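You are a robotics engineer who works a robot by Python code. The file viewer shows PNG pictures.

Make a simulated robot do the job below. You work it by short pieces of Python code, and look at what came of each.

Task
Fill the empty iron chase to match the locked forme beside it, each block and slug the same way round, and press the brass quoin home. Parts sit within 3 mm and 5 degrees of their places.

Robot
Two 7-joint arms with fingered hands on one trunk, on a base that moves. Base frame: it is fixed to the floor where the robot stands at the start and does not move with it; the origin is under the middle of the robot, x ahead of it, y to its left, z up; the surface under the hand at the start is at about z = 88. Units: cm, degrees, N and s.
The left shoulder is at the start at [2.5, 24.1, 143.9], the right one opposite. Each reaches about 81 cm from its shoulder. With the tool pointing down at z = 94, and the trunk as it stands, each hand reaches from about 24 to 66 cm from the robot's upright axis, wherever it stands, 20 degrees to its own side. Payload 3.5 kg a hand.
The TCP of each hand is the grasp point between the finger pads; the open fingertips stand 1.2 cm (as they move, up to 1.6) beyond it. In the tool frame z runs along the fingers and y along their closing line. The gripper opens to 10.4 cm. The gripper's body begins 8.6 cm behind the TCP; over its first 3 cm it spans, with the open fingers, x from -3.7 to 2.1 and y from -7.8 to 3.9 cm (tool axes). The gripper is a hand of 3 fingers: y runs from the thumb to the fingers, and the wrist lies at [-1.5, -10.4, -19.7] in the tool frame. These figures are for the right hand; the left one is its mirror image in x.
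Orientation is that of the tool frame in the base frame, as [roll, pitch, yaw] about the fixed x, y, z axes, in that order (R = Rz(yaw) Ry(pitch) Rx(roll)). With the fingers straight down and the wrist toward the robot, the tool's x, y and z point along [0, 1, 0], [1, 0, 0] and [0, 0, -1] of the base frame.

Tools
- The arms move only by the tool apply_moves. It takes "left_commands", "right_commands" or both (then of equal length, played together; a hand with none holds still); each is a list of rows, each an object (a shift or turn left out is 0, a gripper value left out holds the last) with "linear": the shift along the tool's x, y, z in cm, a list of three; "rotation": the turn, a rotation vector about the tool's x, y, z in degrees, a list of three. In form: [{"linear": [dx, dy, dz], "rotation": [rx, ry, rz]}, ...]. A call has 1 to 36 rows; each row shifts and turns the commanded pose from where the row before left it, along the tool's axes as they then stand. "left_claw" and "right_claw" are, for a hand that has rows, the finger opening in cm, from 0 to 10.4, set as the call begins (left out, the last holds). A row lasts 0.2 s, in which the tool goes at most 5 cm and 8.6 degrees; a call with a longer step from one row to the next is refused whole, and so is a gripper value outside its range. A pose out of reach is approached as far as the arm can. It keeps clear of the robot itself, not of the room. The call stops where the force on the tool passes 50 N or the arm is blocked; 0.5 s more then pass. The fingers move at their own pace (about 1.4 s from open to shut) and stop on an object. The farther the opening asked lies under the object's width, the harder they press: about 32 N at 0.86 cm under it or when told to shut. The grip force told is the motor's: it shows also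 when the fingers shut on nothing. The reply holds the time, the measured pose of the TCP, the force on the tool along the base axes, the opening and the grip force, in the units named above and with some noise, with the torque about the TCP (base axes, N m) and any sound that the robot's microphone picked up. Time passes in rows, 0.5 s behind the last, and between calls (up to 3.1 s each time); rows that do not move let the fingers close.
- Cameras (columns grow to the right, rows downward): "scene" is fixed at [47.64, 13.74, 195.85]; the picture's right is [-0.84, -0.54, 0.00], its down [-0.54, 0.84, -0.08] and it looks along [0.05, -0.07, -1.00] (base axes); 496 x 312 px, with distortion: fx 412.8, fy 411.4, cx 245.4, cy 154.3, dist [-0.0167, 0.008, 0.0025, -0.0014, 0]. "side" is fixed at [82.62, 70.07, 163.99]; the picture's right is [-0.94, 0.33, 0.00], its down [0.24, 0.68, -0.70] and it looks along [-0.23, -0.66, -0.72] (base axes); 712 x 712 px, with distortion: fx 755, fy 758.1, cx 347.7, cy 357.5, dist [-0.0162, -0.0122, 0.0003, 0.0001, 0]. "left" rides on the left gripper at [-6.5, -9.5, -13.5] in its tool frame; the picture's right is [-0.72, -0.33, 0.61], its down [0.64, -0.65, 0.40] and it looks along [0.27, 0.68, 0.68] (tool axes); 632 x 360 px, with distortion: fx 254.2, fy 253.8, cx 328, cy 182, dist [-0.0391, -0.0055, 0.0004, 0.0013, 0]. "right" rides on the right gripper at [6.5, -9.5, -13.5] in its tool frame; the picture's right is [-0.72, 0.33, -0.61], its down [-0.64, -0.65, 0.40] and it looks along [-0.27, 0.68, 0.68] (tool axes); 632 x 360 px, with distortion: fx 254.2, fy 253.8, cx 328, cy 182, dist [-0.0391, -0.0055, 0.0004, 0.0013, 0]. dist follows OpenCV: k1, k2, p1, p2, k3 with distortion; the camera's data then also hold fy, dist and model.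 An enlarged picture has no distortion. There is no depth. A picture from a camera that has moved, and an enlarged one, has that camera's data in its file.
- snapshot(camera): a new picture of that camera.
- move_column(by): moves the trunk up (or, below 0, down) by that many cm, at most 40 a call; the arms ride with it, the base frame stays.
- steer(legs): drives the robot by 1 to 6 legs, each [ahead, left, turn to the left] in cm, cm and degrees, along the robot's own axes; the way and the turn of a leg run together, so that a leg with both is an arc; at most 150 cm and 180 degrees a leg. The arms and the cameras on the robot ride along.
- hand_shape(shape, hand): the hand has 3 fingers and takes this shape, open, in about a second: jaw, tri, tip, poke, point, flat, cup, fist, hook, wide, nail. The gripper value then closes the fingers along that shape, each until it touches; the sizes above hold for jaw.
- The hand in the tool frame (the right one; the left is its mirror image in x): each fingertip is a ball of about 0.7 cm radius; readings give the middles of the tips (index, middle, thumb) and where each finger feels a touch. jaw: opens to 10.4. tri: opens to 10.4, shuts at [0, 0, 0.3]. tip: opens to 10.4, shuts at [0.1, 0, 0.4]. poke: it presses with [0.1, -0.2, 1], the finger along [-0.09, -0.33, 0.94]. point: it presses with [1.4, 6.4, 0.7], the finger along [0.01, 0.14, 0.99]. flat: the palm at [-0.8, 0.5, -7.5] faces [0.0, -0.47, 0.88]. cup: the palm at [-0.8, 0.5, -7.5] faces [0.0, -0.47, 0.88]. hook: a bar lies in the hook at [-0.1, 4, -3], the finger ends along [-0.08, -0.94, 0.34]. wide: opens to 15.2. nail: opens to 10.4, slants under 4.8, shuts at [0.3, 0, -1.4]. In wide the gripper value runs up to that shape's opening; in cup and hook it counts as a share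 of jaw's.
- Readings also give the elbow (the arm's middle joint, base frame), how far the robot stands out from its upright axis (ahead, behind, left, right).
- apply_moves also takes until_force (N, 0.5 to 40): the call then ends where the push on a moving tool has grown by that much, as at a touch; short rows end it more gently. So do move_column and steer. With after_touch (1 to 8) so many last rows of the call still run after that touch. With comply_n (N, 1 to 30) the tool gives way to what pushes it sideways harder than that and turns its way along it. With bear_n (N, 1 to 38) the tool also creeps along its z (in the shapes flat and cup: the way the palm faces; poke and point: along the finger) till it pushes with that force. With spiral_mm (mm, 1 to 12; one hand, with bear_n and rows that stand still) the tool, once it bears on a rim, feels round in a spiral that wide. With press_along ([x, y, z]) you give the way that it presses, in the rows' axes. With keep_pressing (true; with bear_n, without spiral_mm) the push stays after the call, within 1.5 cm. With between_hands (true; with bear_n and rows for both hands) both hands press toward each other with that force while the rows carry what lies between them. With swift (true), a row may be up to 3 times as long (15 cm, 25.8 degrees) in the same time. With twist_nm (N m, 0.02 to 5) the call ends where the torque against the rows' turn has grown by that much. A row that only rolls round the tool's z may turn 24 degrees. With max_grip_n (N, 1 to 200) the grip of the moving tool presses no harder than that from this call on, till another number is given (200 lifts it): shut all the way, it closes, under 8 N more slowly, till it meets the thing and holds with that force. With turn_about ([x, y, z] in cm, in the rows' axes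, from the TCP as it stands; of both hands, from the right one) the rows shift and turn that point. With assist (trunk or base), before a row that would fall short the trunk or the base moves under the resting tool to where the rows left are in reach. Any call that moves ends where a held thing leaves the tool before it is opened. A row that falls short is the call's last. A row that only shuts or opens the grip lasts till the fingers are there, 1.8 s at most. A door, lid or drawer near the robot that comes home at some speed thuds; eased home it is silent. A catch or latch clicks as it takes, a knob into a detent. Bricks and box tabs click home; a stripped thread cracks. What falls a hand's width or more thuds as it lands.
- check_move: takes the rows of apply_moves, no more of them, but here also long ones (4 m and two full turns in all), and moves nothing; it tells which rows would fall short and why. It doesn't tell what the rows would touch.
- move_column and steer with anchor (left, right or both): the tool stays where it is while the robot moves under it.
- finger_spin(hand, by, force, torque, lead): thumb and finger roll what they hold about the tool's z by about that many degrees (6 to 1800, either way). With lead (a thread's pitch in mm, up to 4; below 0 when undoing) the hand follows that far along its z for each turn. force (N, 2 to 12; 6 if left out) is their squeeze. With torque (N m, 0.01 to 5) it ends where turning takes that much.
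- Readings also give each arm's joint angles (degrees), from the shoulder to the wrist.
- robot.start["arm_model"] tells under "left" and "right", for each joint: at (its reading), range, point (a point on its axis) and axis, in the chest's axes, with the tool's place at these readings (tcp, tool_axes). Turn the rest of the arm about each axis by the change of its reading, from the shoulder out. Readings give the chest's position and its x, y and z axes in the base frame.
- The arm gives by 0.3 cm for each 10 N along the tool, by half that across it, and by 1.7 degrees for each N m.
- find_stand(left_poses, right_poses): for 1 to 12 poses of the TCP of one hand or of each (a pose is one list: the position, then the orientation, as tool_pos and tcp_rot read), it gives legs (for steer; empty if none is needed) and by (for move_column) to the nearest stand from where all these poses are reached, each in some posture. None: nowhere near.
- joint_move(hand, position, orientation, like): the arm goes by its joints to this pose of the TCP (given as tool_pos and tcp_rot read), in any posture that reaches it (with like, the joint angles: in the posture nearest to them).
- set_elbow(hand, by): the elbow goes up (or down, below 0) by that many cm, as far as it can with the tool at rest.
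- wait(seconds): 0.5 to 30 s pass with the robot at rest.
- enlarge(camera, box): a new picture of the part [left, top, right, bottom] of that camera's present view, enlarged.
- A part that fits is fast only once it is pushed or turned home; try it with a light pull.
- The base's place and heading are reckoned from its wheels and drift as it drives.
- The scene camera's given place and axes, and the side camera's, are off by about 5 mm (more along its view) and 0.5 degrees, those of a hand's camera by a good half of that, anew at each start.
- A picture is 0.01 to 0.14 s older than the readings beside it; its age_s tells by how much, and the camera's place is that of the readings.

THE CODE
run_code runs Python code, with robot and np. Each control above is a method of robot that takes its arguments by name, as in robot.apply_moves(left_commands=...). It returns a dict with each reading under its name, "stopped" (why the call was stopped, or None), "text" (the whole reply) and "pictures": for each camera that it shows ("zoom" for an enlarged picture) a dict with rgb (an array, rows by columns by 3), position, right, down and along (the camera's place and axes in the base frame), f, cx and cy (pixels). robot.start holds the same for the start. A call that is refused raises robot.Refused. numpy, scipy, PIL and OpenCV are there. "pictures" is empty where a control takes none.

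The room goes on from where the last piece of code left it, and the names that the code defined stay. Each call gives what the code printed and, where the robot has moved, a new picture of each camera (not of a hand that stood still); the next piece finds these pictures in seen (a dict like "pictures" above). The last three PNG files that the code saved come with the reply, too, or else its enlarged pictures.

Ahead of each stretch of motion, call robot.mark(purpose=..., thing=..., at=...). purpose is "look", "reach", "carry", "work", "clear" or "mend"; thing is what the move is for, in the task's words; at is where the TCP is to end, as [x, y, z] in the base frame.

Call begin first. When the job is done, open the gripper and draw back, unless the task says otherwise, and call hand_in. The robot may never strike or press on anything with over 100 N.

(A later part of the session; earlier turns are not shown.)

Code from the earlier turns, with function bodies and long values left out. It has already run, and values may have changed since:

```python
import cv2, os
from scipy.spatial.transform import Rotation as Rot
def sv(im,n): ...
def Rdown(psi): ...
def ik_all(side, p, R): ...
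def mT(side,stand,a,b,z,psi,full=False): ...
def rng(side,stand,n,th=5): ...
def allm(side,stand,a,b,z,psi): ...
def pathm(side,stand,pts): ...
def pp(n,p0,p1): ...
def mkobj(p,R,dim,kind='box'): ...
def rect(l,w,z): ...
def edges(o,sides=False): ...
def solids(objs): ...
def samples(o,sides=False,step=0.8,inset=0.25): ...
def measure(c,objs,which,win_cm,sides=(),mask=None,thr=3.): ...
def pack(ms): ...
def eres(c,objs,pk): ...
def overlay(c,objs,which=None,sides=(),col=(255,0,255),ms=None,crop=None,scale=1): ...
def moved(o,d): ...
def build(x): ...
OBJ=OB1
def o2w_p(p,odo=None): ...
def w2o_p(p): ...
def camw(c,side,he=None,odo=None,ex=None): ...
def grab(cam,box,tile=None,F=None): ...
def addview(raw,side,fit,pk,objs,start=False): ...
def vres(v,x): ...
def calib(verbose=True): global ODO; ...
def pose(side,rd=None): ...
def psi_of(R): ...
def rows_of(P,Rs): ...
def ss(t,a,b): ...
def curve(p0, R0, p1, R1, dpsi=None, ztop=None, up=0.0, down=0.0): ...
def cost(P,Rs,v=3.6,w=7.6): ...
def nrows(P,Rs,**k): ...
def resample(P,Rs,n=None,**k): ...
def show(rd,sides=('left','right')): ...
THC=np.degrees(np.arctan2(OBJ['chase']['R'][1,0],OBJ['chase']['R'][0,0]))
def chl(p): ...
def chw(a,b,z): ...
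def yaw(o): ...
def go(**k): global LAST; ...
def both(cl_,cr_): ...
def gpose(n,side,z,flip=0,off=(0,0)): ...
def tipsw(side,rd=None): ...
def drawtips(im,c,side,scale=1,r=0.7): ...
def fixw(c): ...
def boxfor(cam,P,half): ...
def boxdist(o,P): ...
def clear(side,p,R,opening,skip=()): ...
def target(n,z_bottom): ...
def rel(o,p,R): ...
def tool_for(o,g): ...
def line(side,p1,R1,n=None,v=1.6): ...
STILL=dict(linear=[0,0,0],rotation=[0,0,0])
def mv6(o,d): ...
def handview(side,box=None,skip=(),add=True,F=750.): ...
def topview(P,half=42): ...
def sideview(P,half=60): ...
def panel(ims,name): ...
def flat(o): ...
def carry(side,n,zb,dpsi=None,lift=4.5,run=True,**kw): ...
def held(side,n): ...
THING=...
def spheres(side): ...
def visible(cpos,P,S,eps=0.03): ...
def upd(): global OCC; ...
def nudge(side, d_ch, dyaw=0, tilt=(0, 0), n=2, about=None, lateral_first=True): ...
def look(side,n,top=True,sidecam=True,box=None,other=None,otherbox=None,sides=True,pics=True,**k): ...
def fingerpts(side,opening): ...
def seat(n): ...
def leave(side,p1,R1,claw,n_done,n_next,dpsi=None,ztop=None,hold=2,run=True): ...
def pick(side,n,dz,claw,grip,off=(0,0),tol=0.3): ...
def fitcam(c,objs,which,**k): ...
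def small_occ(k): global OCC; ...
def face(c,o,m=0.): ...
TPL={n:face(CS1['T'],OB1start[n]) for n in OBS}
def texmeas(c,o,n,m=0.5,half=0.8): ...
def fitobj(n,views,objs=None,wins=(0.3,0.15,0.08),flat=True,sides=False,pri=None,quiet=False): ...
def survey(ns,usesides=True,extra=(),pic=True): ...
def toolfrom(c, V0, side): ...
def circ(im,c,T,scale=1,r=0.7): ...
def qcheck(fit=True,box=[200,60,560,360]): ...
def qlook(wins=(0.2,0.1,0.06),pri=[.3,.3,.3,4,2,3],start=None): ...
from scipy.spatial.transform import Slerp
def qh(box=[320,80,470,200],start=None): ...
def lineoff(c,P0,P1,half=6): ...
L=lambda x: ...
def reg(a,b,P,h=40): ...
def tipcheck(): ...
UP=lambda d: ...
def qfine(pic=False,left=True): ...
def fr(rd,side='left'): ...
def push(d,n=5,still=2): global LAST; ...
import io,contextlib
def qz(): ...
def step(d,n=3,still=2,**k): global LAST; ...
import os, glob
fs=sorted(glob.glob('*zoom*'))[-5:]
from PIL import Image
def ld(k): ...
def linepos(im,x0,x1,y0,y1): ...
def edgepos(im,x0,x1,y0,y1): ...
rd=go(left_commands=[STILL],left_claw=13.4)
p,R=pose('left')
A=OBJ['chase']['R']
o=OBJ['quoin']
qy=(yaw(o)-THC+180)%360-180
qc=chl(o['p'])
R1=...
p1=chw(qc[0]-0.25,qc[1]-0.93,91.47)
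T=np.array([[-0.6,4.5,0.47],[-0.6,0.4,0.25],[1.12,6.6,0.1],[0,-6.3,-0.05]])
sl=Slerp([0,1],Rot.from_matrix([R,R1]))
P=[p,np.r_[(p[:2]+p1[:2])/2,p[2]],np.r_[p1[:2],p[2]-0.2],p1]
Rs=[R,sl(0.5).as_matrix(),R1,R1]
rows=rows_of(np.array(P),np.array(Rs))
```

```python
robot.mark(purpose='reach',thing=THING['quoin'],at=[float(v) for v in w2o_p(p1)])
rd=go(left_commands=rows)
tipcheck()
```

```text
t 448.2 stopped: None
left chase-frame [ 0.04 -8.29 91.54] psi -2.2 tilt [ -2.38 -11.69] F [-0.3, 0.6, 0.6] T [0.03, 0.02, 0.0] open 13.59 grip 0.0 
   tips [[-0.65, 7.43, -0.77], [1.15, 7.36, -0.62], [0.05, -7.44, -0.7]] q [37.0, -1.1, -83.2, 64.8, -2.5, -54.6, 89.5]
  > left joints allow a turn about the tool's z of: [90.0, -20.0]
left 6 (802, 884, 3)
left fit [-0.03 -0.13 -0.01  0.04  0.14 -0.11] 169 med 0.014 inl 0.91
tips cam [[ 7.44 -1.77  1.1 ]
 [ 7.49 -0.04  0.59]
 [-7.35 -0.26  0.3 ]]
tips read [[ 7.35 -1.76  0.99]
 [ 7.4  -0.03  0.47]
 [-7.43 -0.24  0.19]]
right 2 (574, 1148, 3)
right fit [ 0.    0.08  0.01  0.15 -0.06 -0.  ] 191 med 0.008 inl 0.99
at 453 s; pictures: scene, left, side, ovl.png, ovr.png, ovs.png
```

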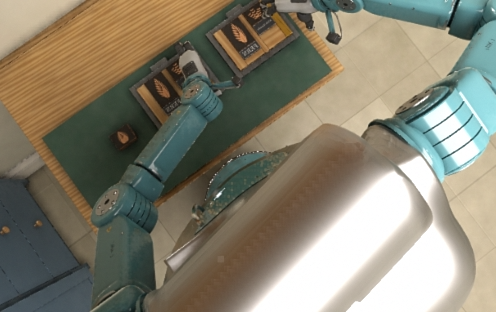

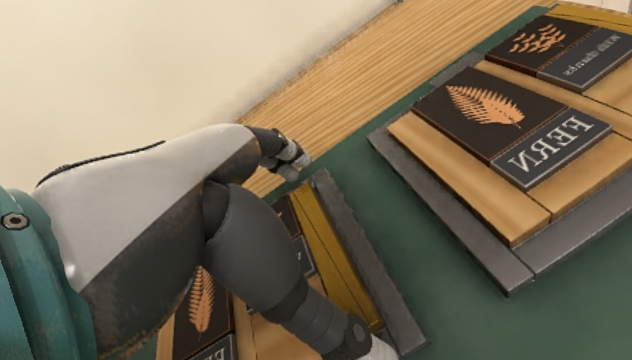

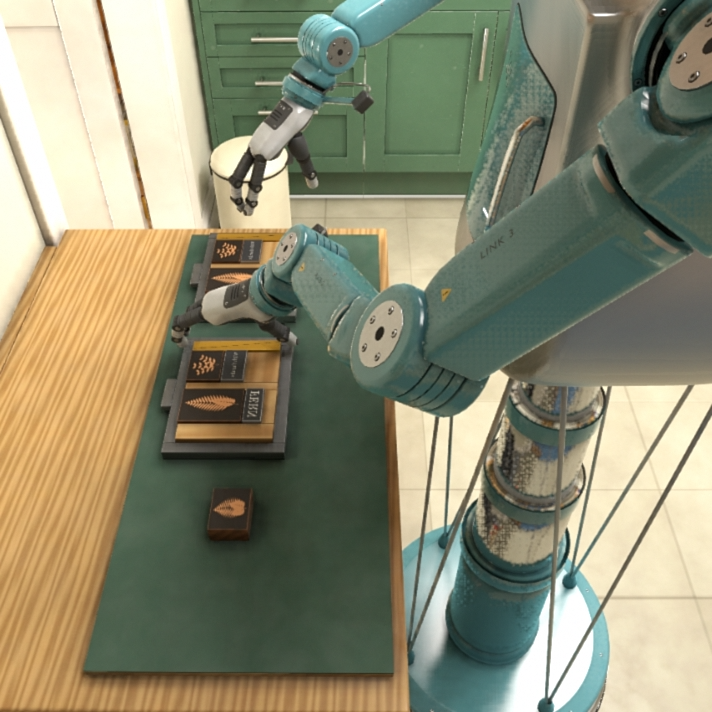

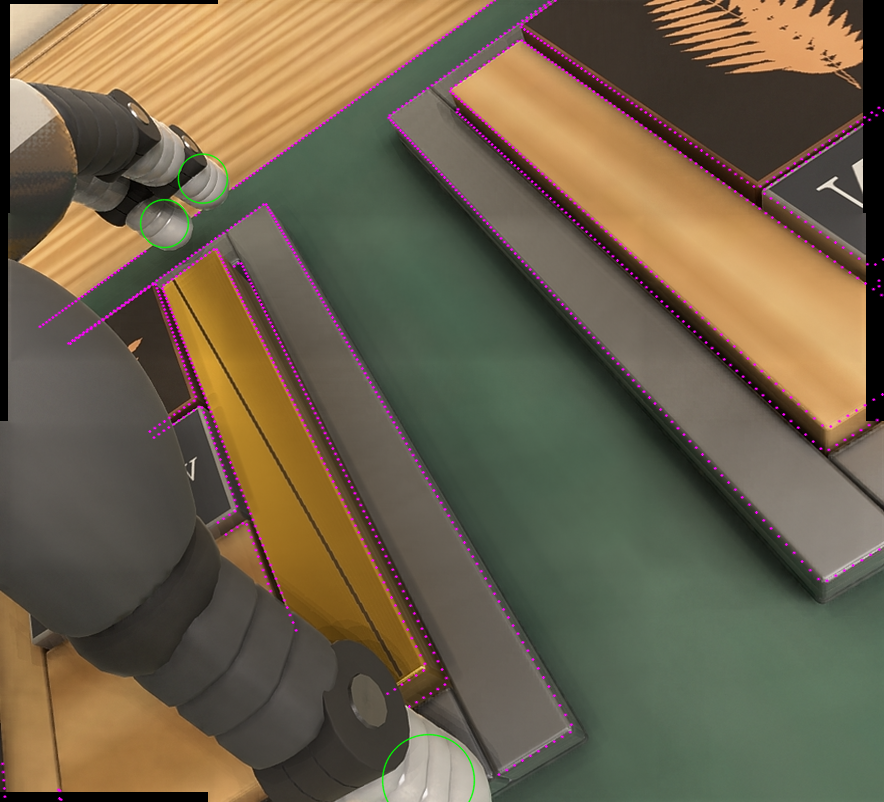

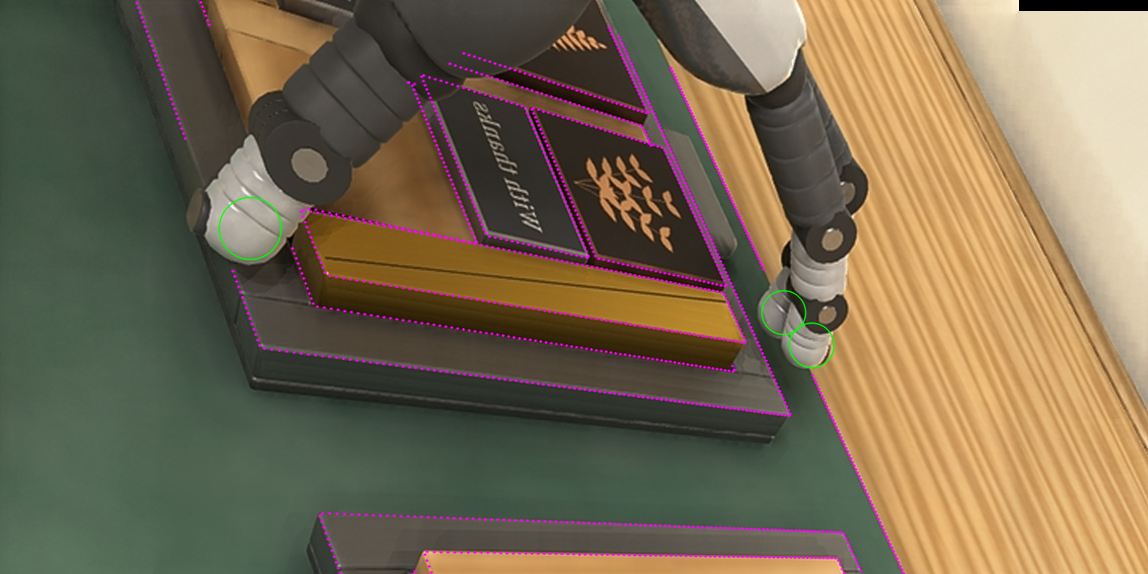

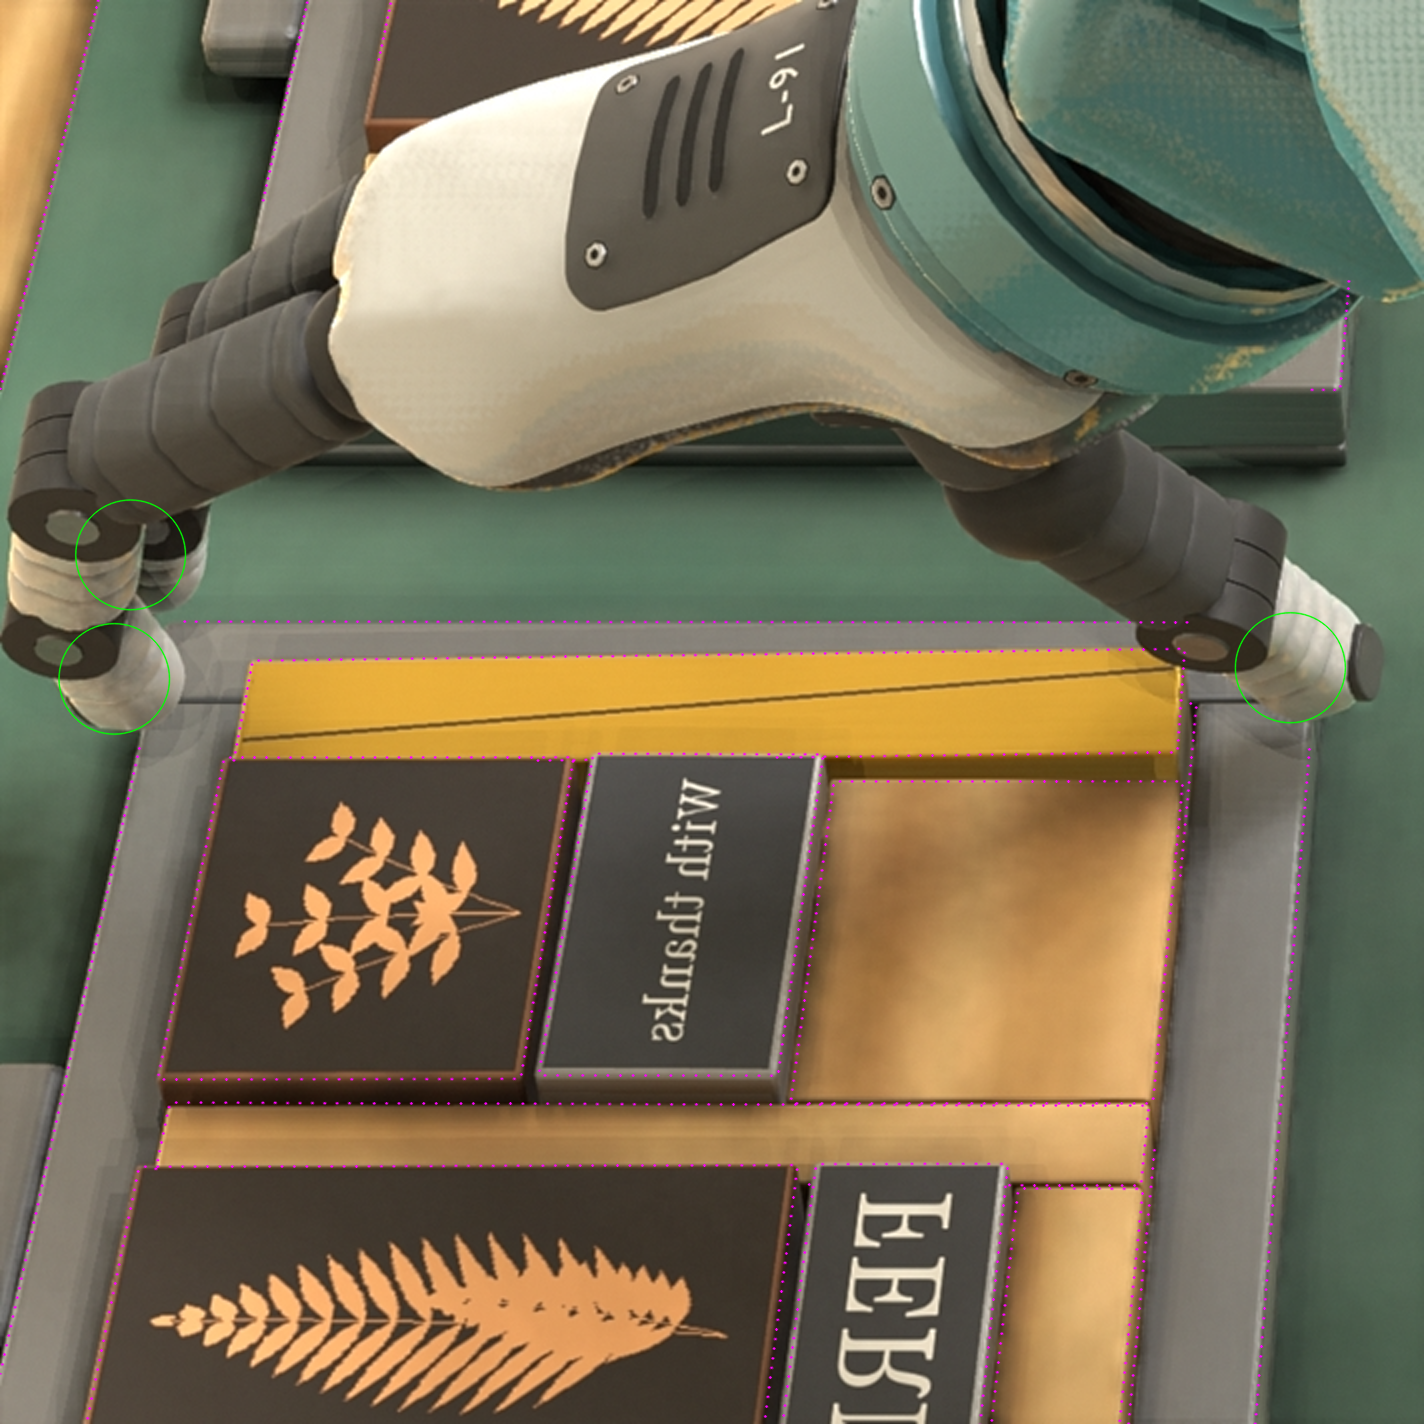

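```python
go(left_commands=nudge('left',[-0.12,0.0,-0.16],n=1,lateral_first=False))
rd=go(left_commands=[STILL]*6,left_claw=10.6,max_grip_n=18); F=fr(rd); qz()
o=OBJ['quoin']; print((tipsw('left')-o['p'])@flat(o)['R'])
sv(sideview(chw(0,-7.5,91.5),66)['img'],'z.png')
```

```text
t 455.7 stopped: None
left chase-frame [-0.23 -8.34 91.34] psi -2.2 tilt [ -2.38 -11.69] F [-0.7, -0.5, -0.5] T [0.03, -0.04, 0.0] open 13.59 grip 0.1 
   tips [[-0.65, 7.43, -0.77], [1.15, 7.36, -0.62], [0.05, -7.44, -0.7]] q [36.7, -1.2, -83.3, 64.5, -3.0, -54.5, 89.8]
  > left joints allow a turn about the tool's z of: [90.0, -20.0]
t 458.2 stopped: None
left chase-frame [-0.22 -8.44 91.51] psi -2.2 tilt [ -2.38 -11.69] F [-1.3, 2.3, 6.6] T [0.06, 0.02, -0.03] open 10.84 grip 10.5 
   tips [[-0.65, 4.54, 0.56], [1.1, 6.53, 0.21], [0.08, -6.34, 0.03]] q [36.8, -1.2, -83.2, 64.8, -2.7, -54.8, 89.6]
  > left_mean force: [-0.24, 1.14, 3.48]
  > left_touch: [[-0.45, 4.59, 1.17], [1.09, 6.24, 0.21], [-0.01, -5.77, -0.31]]
  > right_mean force: [0.0, 0.14, 0.09]
  > left joints allow a turn about the tool's z of: [90.0, -20.0]
   chase-frame F [-0.6  1.   3.5] T [ 0.05  0.04 -0.03] []
      quoin [ 0.09 -7.42 91.72] yaw 1.20 ends z [91.725, 91.717]
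[[ 4.17 -2.03 -0.45]
 [ 6.26 -0.36 -0.39]
 [-6.65 -0.57 -0.51]]
at 460 s; pictures: scene, left, side, z.png
```

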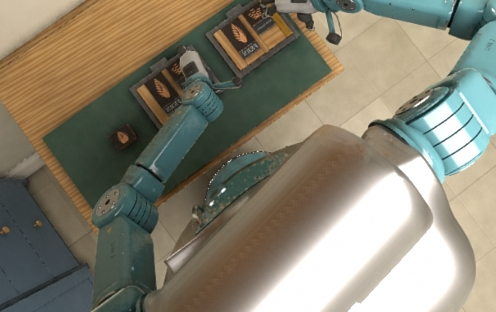

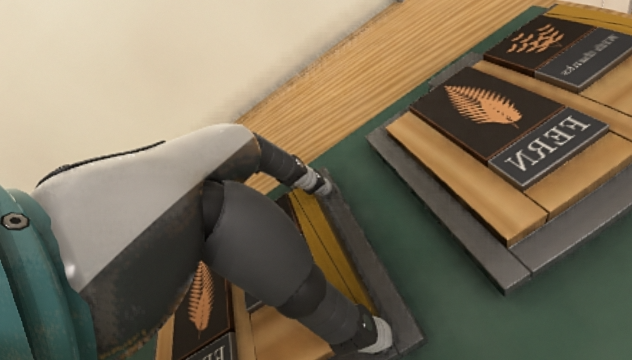

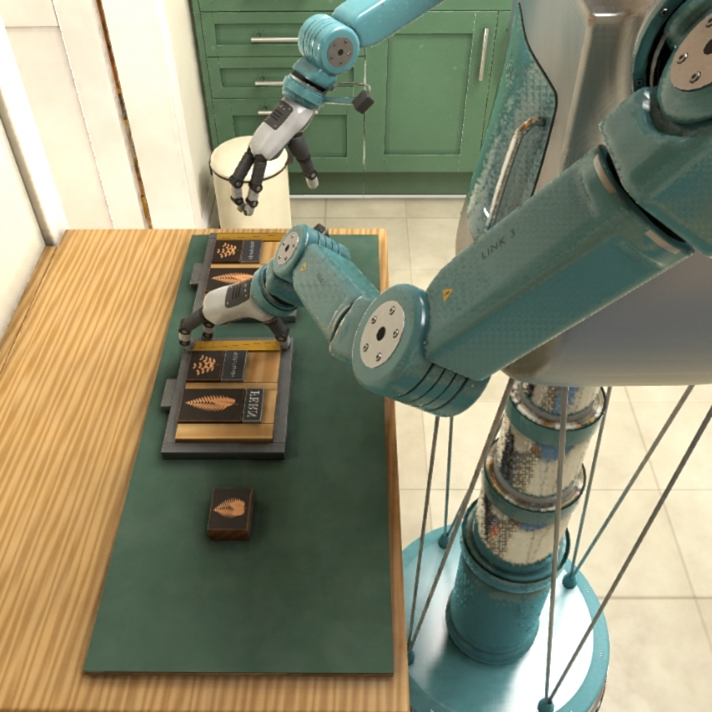

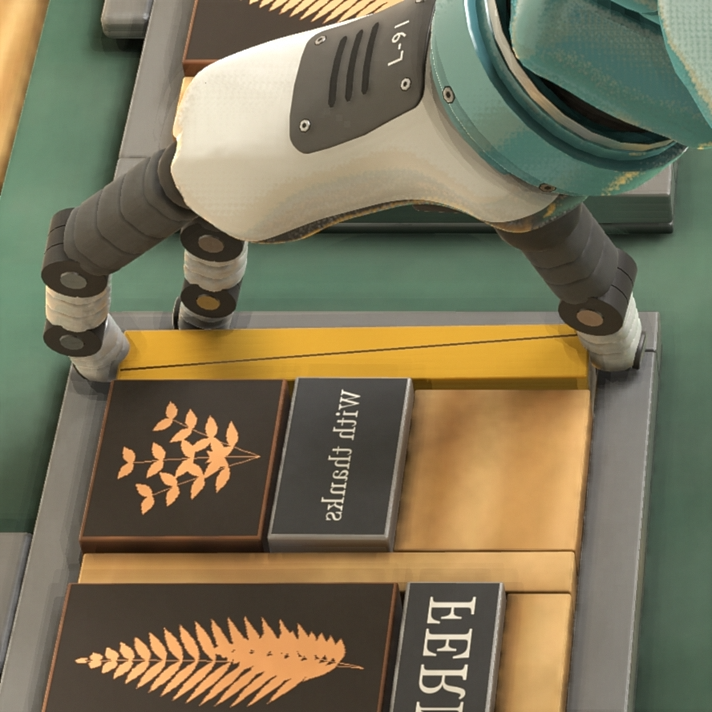

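```python
p,R=pose('left')
robot.mark(purpose='work',thing=THING['quoin'],at=[float(v) for v in w2o_p(p+np.array([0,0,0.2]))])
F=np.array([-1,1.5,6.])
for k in range(5):
    rd,F=step([np.clip(F[0]*0.02,-.08,.08),np.clip(F[1]*0.01,-.04,.04),0.22 if k==0 else 0.13])
    if F[2]<-4.5 or OBJ['quoin']['p'][2]>91.85 or rd['stopped']: break
sv(sideview(chw(0,-7.5,91.5),66)['img'],'z.png')
```

```text
None tcp [-0.26 -8.44 91.51] grip 11.8 tips [[6.22, -0.36, -0.39], [-6.69, -0.56, -0.51]]
   chase-frame F [0.8 0.4 2.2] T [-0.   -0.02 -0.01] []
      quoin [ 0.05 -7.42 91.72] yaw 1.11 ends z [91.725, 91.708]
None tcp [-0.25 -8.3  91.67] grip 7.7 tips [[6.28, -0.21, -0.22], [-6.63, -0.44, -0.34]]
   chase-frame F [-0.4  0.4 -1.2] T [-0.04  0.04  0.03] []
      quoin [ 0.08 -7.49 91.79] yaw 1.16 ends z [91.795, 91.791]
None tcp [-0.09 -8.35 91.73] grip 7.7 tips [[6.41, -0.2, -0.25], [-6.44, -0.57, -0.21]]
   chase-frame F [-2.2 -0.1 -1.4] T [-0.04  0.01 -0.01] []
      quoin [ 0.09 -7.39 91.89] yaw 0.98 ends z [91.813, 91.966]
at 471 s; pictures: scene, side, z.png
```

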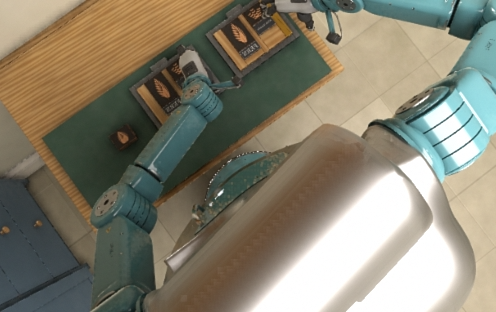

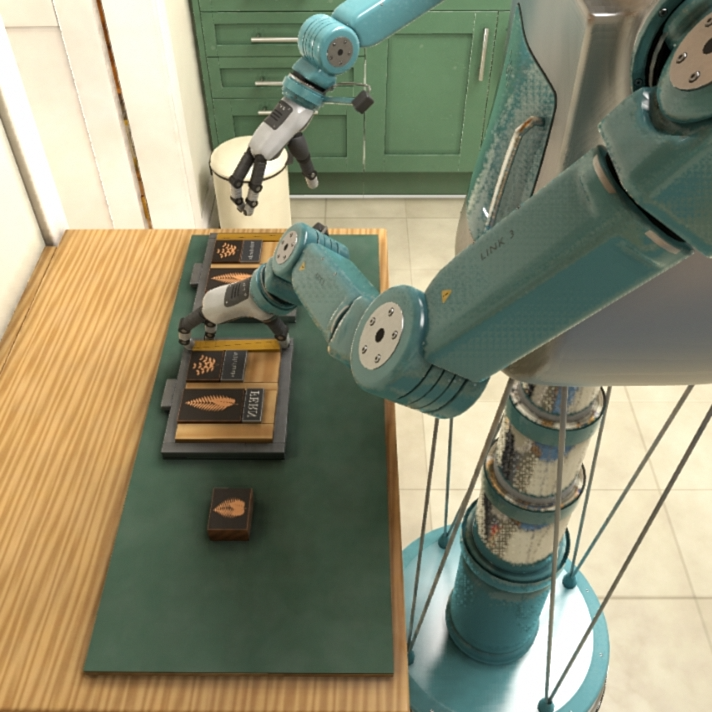

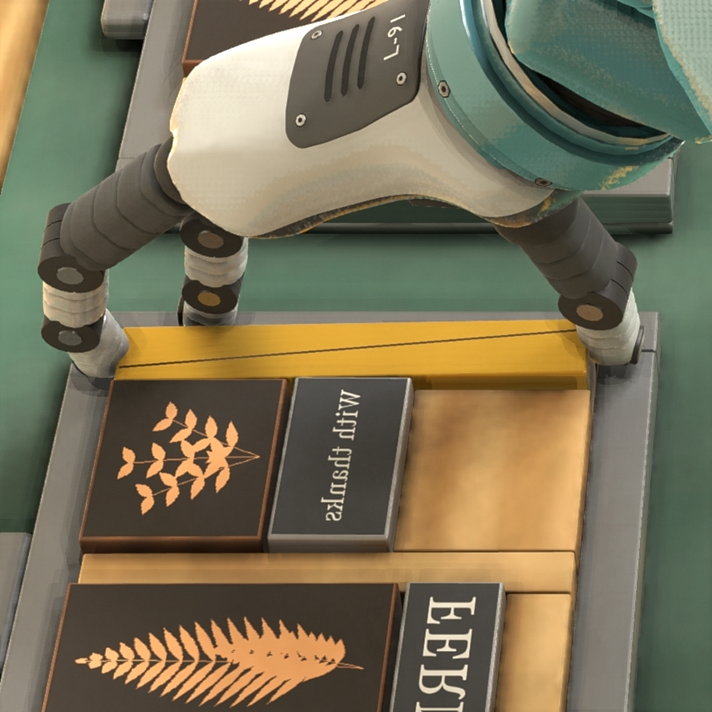

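```python
upd()
print('chase',OBJ['chase']); print('ref',chl(OBJ['ref']['p']),(yaw(OBJ['ref'])-THC+180)%360-180, 'r_quoin',chl(OBJ['r_quoin']['p']))
t=topview(chw(0,0,91.5),60); s=sideview(chw(0,0,91.5),80)
ch=fitobj('chase',[t,s],flat=True,wins=(0.15,0.08,0.06))
t2=topview(OBJ['ref']['p'],60); s2=sideview(OBJ['ref']['p'],72)
rf=fitobj('ref',[t2,s2],flat=True,wins=(0.15,0.08,0.06))
cr=handview('right',[190,150,370,310],skip=('r_quoin',),add=False,F=1400.)
rq=fitobj('r_quoin',[cr,s2,t2],flat=False,sides=False,wins=(0.12,0.08,0.05),pri=[.3,.3,.001,.01,.01,2])
print('ref quoin in its chase',(rq['p']-rf['p'])@rf['R'])
panel([overlay(c,OBJ,scale=2 if c['name']=='scene' else 1) for c in (t,s)],'ovf.png')
```

```text
chase {'p': array([74.78,  2.87, 90.72]), 'R': array([[ 0.94,  0.34,  0.  ],
       [-0.34,  0.94,  0.  ],
       [ 0.  ,  0.  ,  1.  ]]), 'dim': (15, 20, 1.55), 'kind': 'chase'}
ref [ -0.03 -24.47  90.72] -0.027002402671854497 r_quoin [ -0.03 -31.97  91.74]
chase moved [ 0.04  0.02 -0.   -0.02  0.    0.01] -> chase frame [ 0.03  0.04 90.71] yaw 0.01 tilt(a,b) [-0.01  0.02] [('scene', 60, 65, 'tex0'), ('side', 90, 94, 'tex0')]
ref moved [ 0.03  0.01 -0.    0.02 -0.01  0.01] -> chase frame [ -0.01 -24.45  90.71] yaw -0.02 tilt(a,b) [-0.   -0.02] [('scene', 60, 79, 'tex0'), ('side', 44, 45, 'tex0')]
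right 2 (901, 1201, 3)
right fit [-0.02  0.1   0.07  0.06 -0.1   0.12] 198 med 0.018 inl 0.94
r_quoin moved [ 0.01  0.01  0.   -0.    0.    0.04] -> chase frame [ -0.03 -31.95  91.74] yaw 0.01 tilt(a,b) [0. 0.] [('right', 31, 31, 'tex0'), ('side', 8, 20, 'tex0'), ('scene', 12, 18, 'tex0')]
ref quoin in its chase [-0.02 -7.5   1.03]
at 475 s; pictures: ovf.png
```

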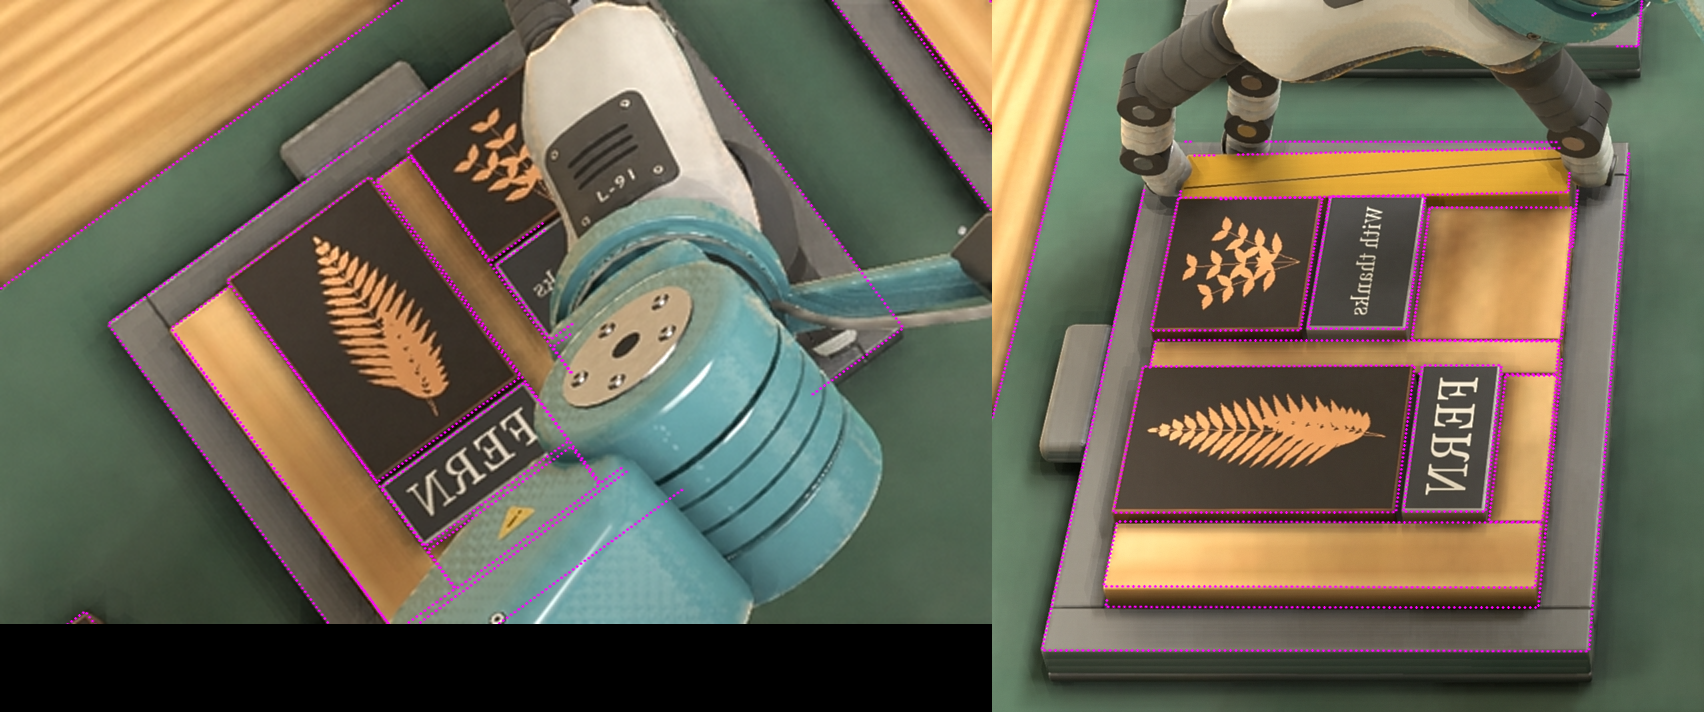

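```python
p,R=pose('left'); o=OBJ['quoin']
robot.mark(purpose='mend',thing=THING['quoin'],at=[float(v) for v in w2o_p(p+np.array([0,0,-0.05]))])
rd,F=step([-0.1,-0.08,0.18],n=4,dyaw=-0.95,tilt=(-0.4,0),about=o['p'])
Vq=qfine(True,left=False)
```

```text
None tcp [-0.27 -8.45 91.74] grip 7.9 tips [[6.22, -0.44, -0.33], [-6.68, -0.68, -0.47]]
   chase-frame F [ 1.3  0.5 -2.5] T [-0.01 -0.01  0.  ] []
      quoin [ 0.03 -7.42 91.9 ] yaw 1.69 ends z [91.761, 92.035]
right 1 (669, 1185, 3)
right fit [ 0.    0.05 -0.03  0.2  -0.07 -0.01] 148 med 0.012 inl 0.95
quoin moved [-0.07 -0.04  0.07 -0.64 -1.15 -1.39] -> chase frame [-0.02 -7.47 91.97] yaw 0.30 tilt(a,b) [ 0.03 -1.15] [('right', 25, 25, 'tex0'), ('side', 30, 30, 'tex0')]
  ends [[5.927, -7.443, 91.968], [-5.973, -7.505, 91.973]]
at 480 s; pictures: scene, side, ovs.png, ovr.png
```

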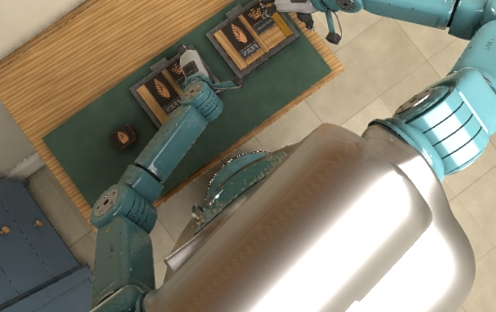

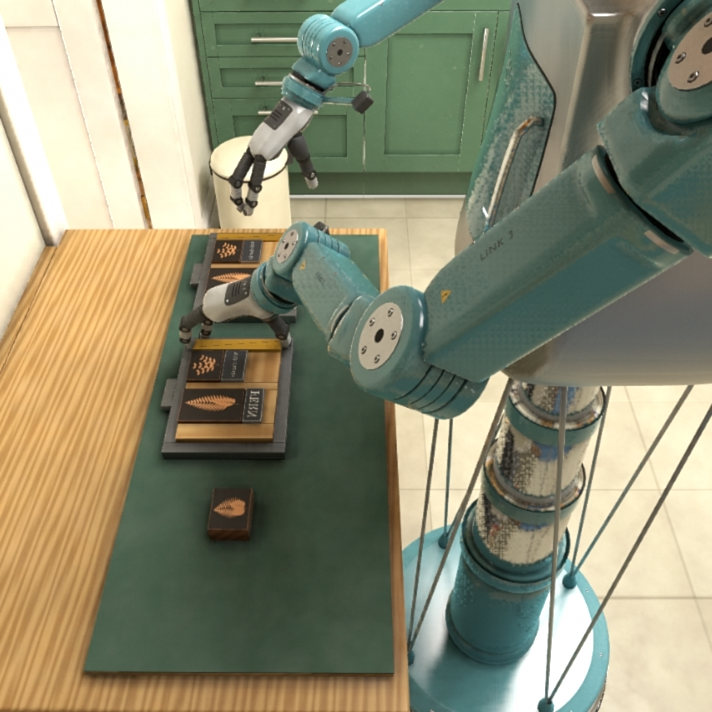

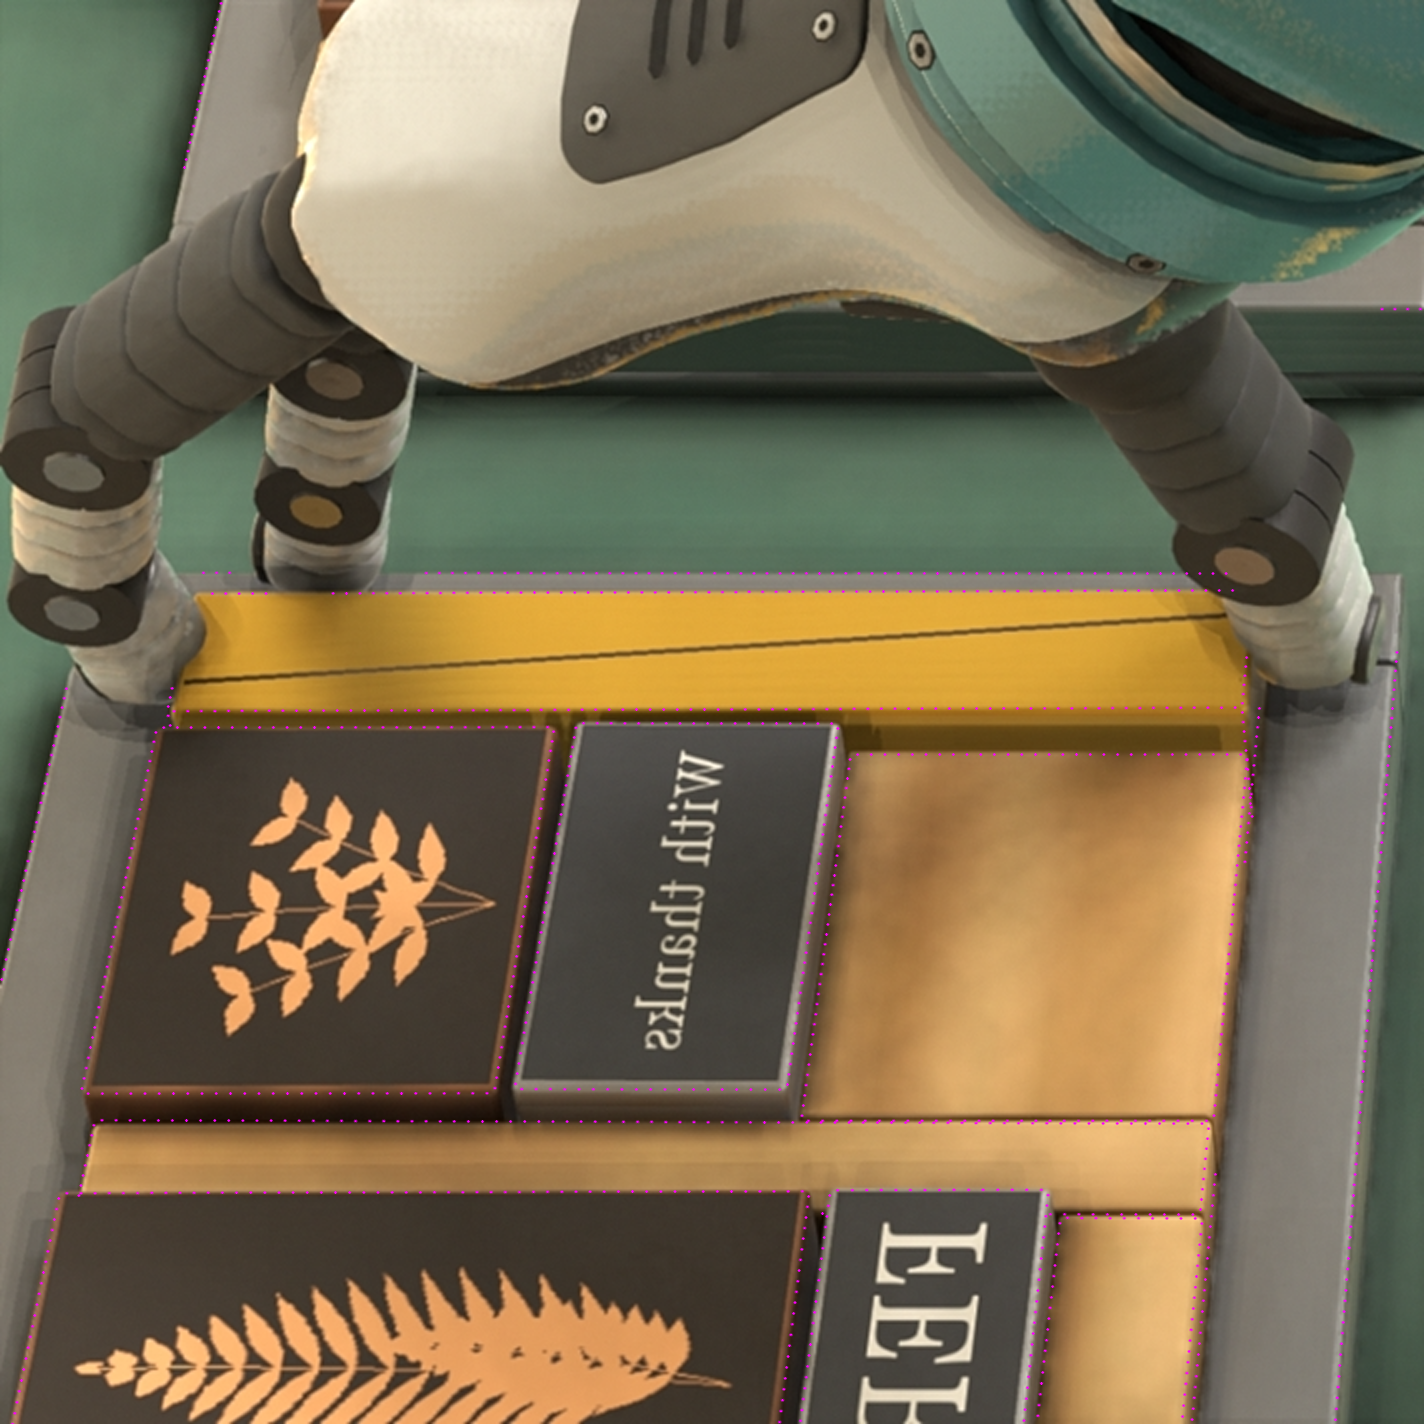

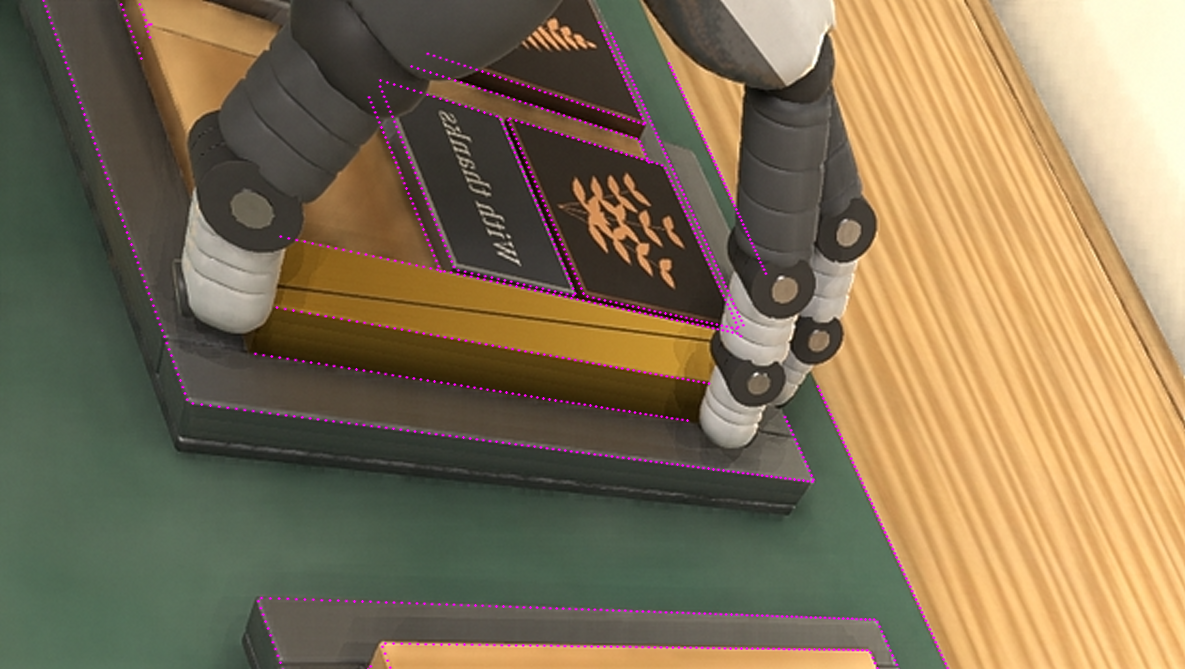

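```python
def qz():
    with contextlib.redirect_stdout(io.StringIO()):
        upd(); Vs=[handview('right',[140,0,320,110],skip=('quoin',),add=False,F=1300.),sideview(chw(0,-7.5,90.8),58)]
        for w in((0.25,0.15,0.08),(0.12,0.08,0.05)): OBJ['quoin']=fitobj('quoin',Vs,flat=False,sides=True,wins=w,pri=[.3,.3,.3,2,2,3])
    o=OBJ['quoin']; print('      quoin',['%.3f'%v for v in chl(o['p'])],'yaw %.2f'%((yaw(o)-THC+180)%360-180),'ends z',[round(float((o['p']+o['R'][:,0]*s)[2]),3) for s in(5.95,-5.95)])
rd,F=step([0.03,-0.02,-0.08],n=3,dyaw=-0.3,about=OBJ['quoin']['p'])
for k in range(3):
    if F[2]>0.3 or OBJ['quoin']['p'][2]<91.76: break
    o=OBJ['quoin']; c=chl(o['p']); qy=(yaw(o)-THC+180)%360-180
    rd,F=step([np.clip(0.01-c[0],-.03,.03),np.clip(-7.5-c[1],-.03,.03),-0.09],n=3,dyaw=-0.7*qy,about=o['p'])
```

```text
None tcp [-0.24 -8.43 91.77] grip 13.1 tips [[6.36, -0.25, -0.34], [-6.57, -0.6, -0.44]]
   chase-frame F [ 0.5  0.3 -1.6] T [-0.01 -0.03  0.05] []
      quoin ['-0.064', '-7.442', '91.902'] yaw -0.17 ends z [91.949, 91.855]
None tcp [-0.41 -8.42 91.77] grip 6.1 tips [[6.33, -0.36, -0.21], [-6.49, -0.62, -0.35]]
   chase-frame F [ 0.7 -0.5  0.1] T [0.02 0.02 0.02] []
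      quoin ['-0.047', '-7.464', '91.858'] yaw 0.50 ends z [91.93, 91.786]
None tcp [-0.29 -8.37 91.8 ] grip 10.5 tips [[6.43, -0.37, -0.14], [-6.55, -0.47, -0.23]]
   chase-frame F [-0.2  0.2 -0. ] T [0.   0.09 0.  ] []
      quoin ['-0.048', '-7.533', '91.859'] yaw 0.26 ends z [91.933, 91.785]
None tcp [-0.15 -8.4  91.6 ] grip 12.8 tips [[6.45, -0.4, -0.37], [-6.57, -0.43, -0.44]]
   chase-frame F [-0.8 -0.6  2.7] T [ 0.   -0.01  0.01] []
      quoin ['-0.031', '-7.455', '91.836'] yaw -0.47 ends z [91.892, 91.78]
at 494 s; pictures: scene, side, 933_zoom.png, 935_zoom.png, 936_zoom.png
```

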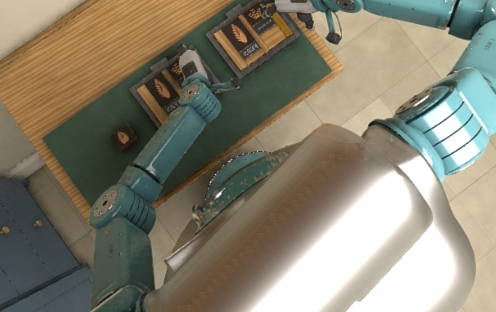

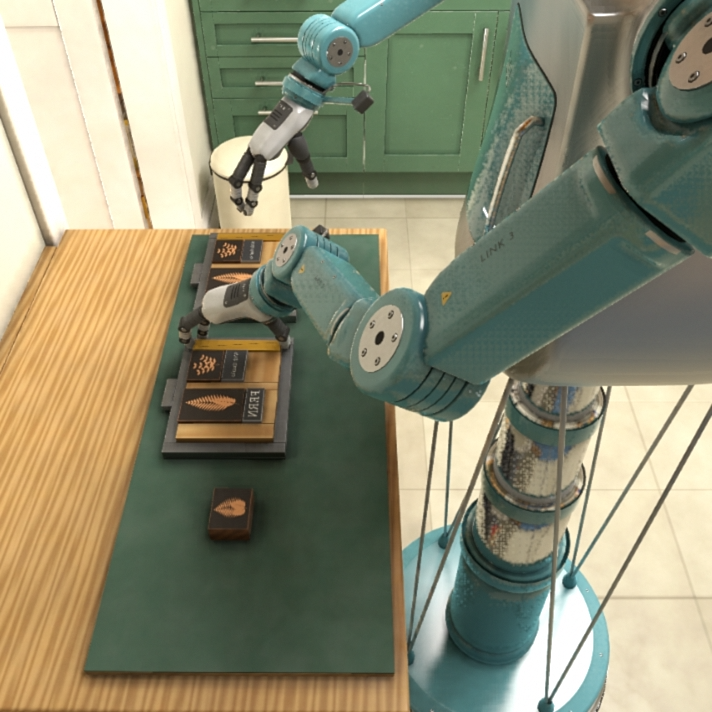

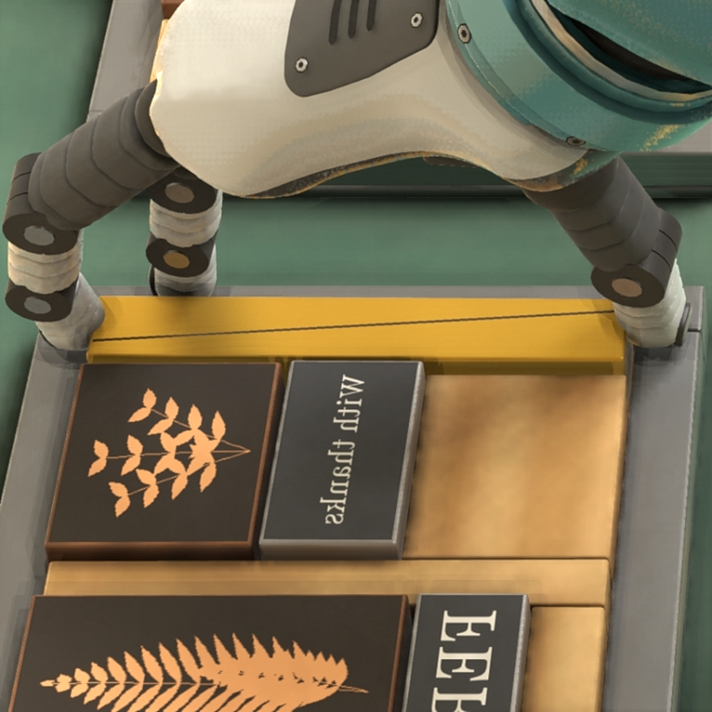

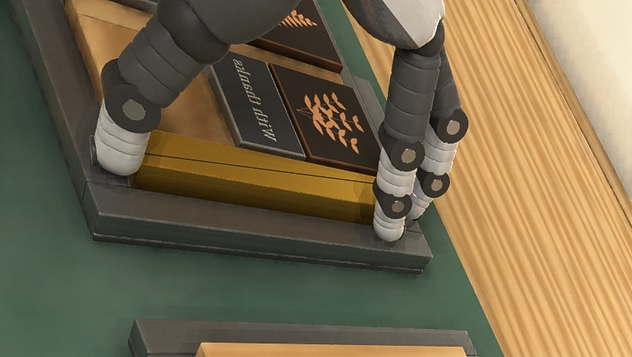

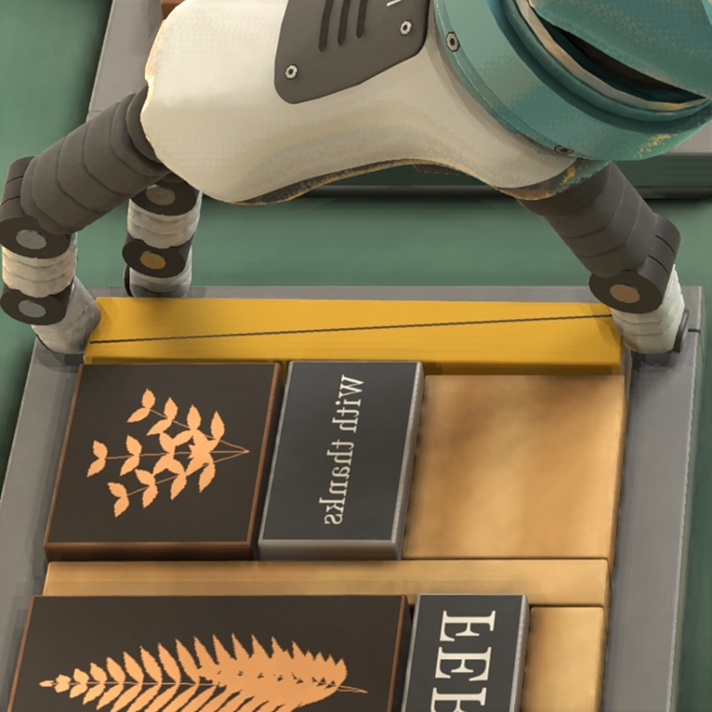

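```python
print(TPL.keys())
upd()
t=topview(chw(0,0,91.5),60); s=sideview(chw(0,0,91.5),80)
ch=fitobj('chase',[t,s],flat=True,wins=(0.2,0.1,0.06))
t2=topview(OBJ['ref']['p'],60); s2=sideview(OBJ['ref']['p'],72)
rf=fitobj('ref',[t2,s2],flat=True,wins=(0.2,0.1,0.06))
```

```text
dict_keys(['fern', 'sprig', 'fslug', 'thanks'])
chase moved [-0.01  0.02  0.   -0.1   0.    0.08] -> chase frame [-0.02  0.01 90.72] yaw 0.08 tilt(a,b) [-0.03  0.1 ] [('scene', 58, 66, 'tex0'), ('side', 88, 107, 'tex0')]
ref moved [-0.05 -0.   -0.    0.06 -0.01 -0.01] -> chase frame [ -0.07 -24.49  90.71] yaw -0.03 tilt(a,b) [ 0.01 -0.06] [('scene', 59, 80, 'tex0'), ('side', 44, 47, 'tex0')]
at 497 s; pictures: 939_zoom.png, 940_zoom.png, 941_zoom.png
```

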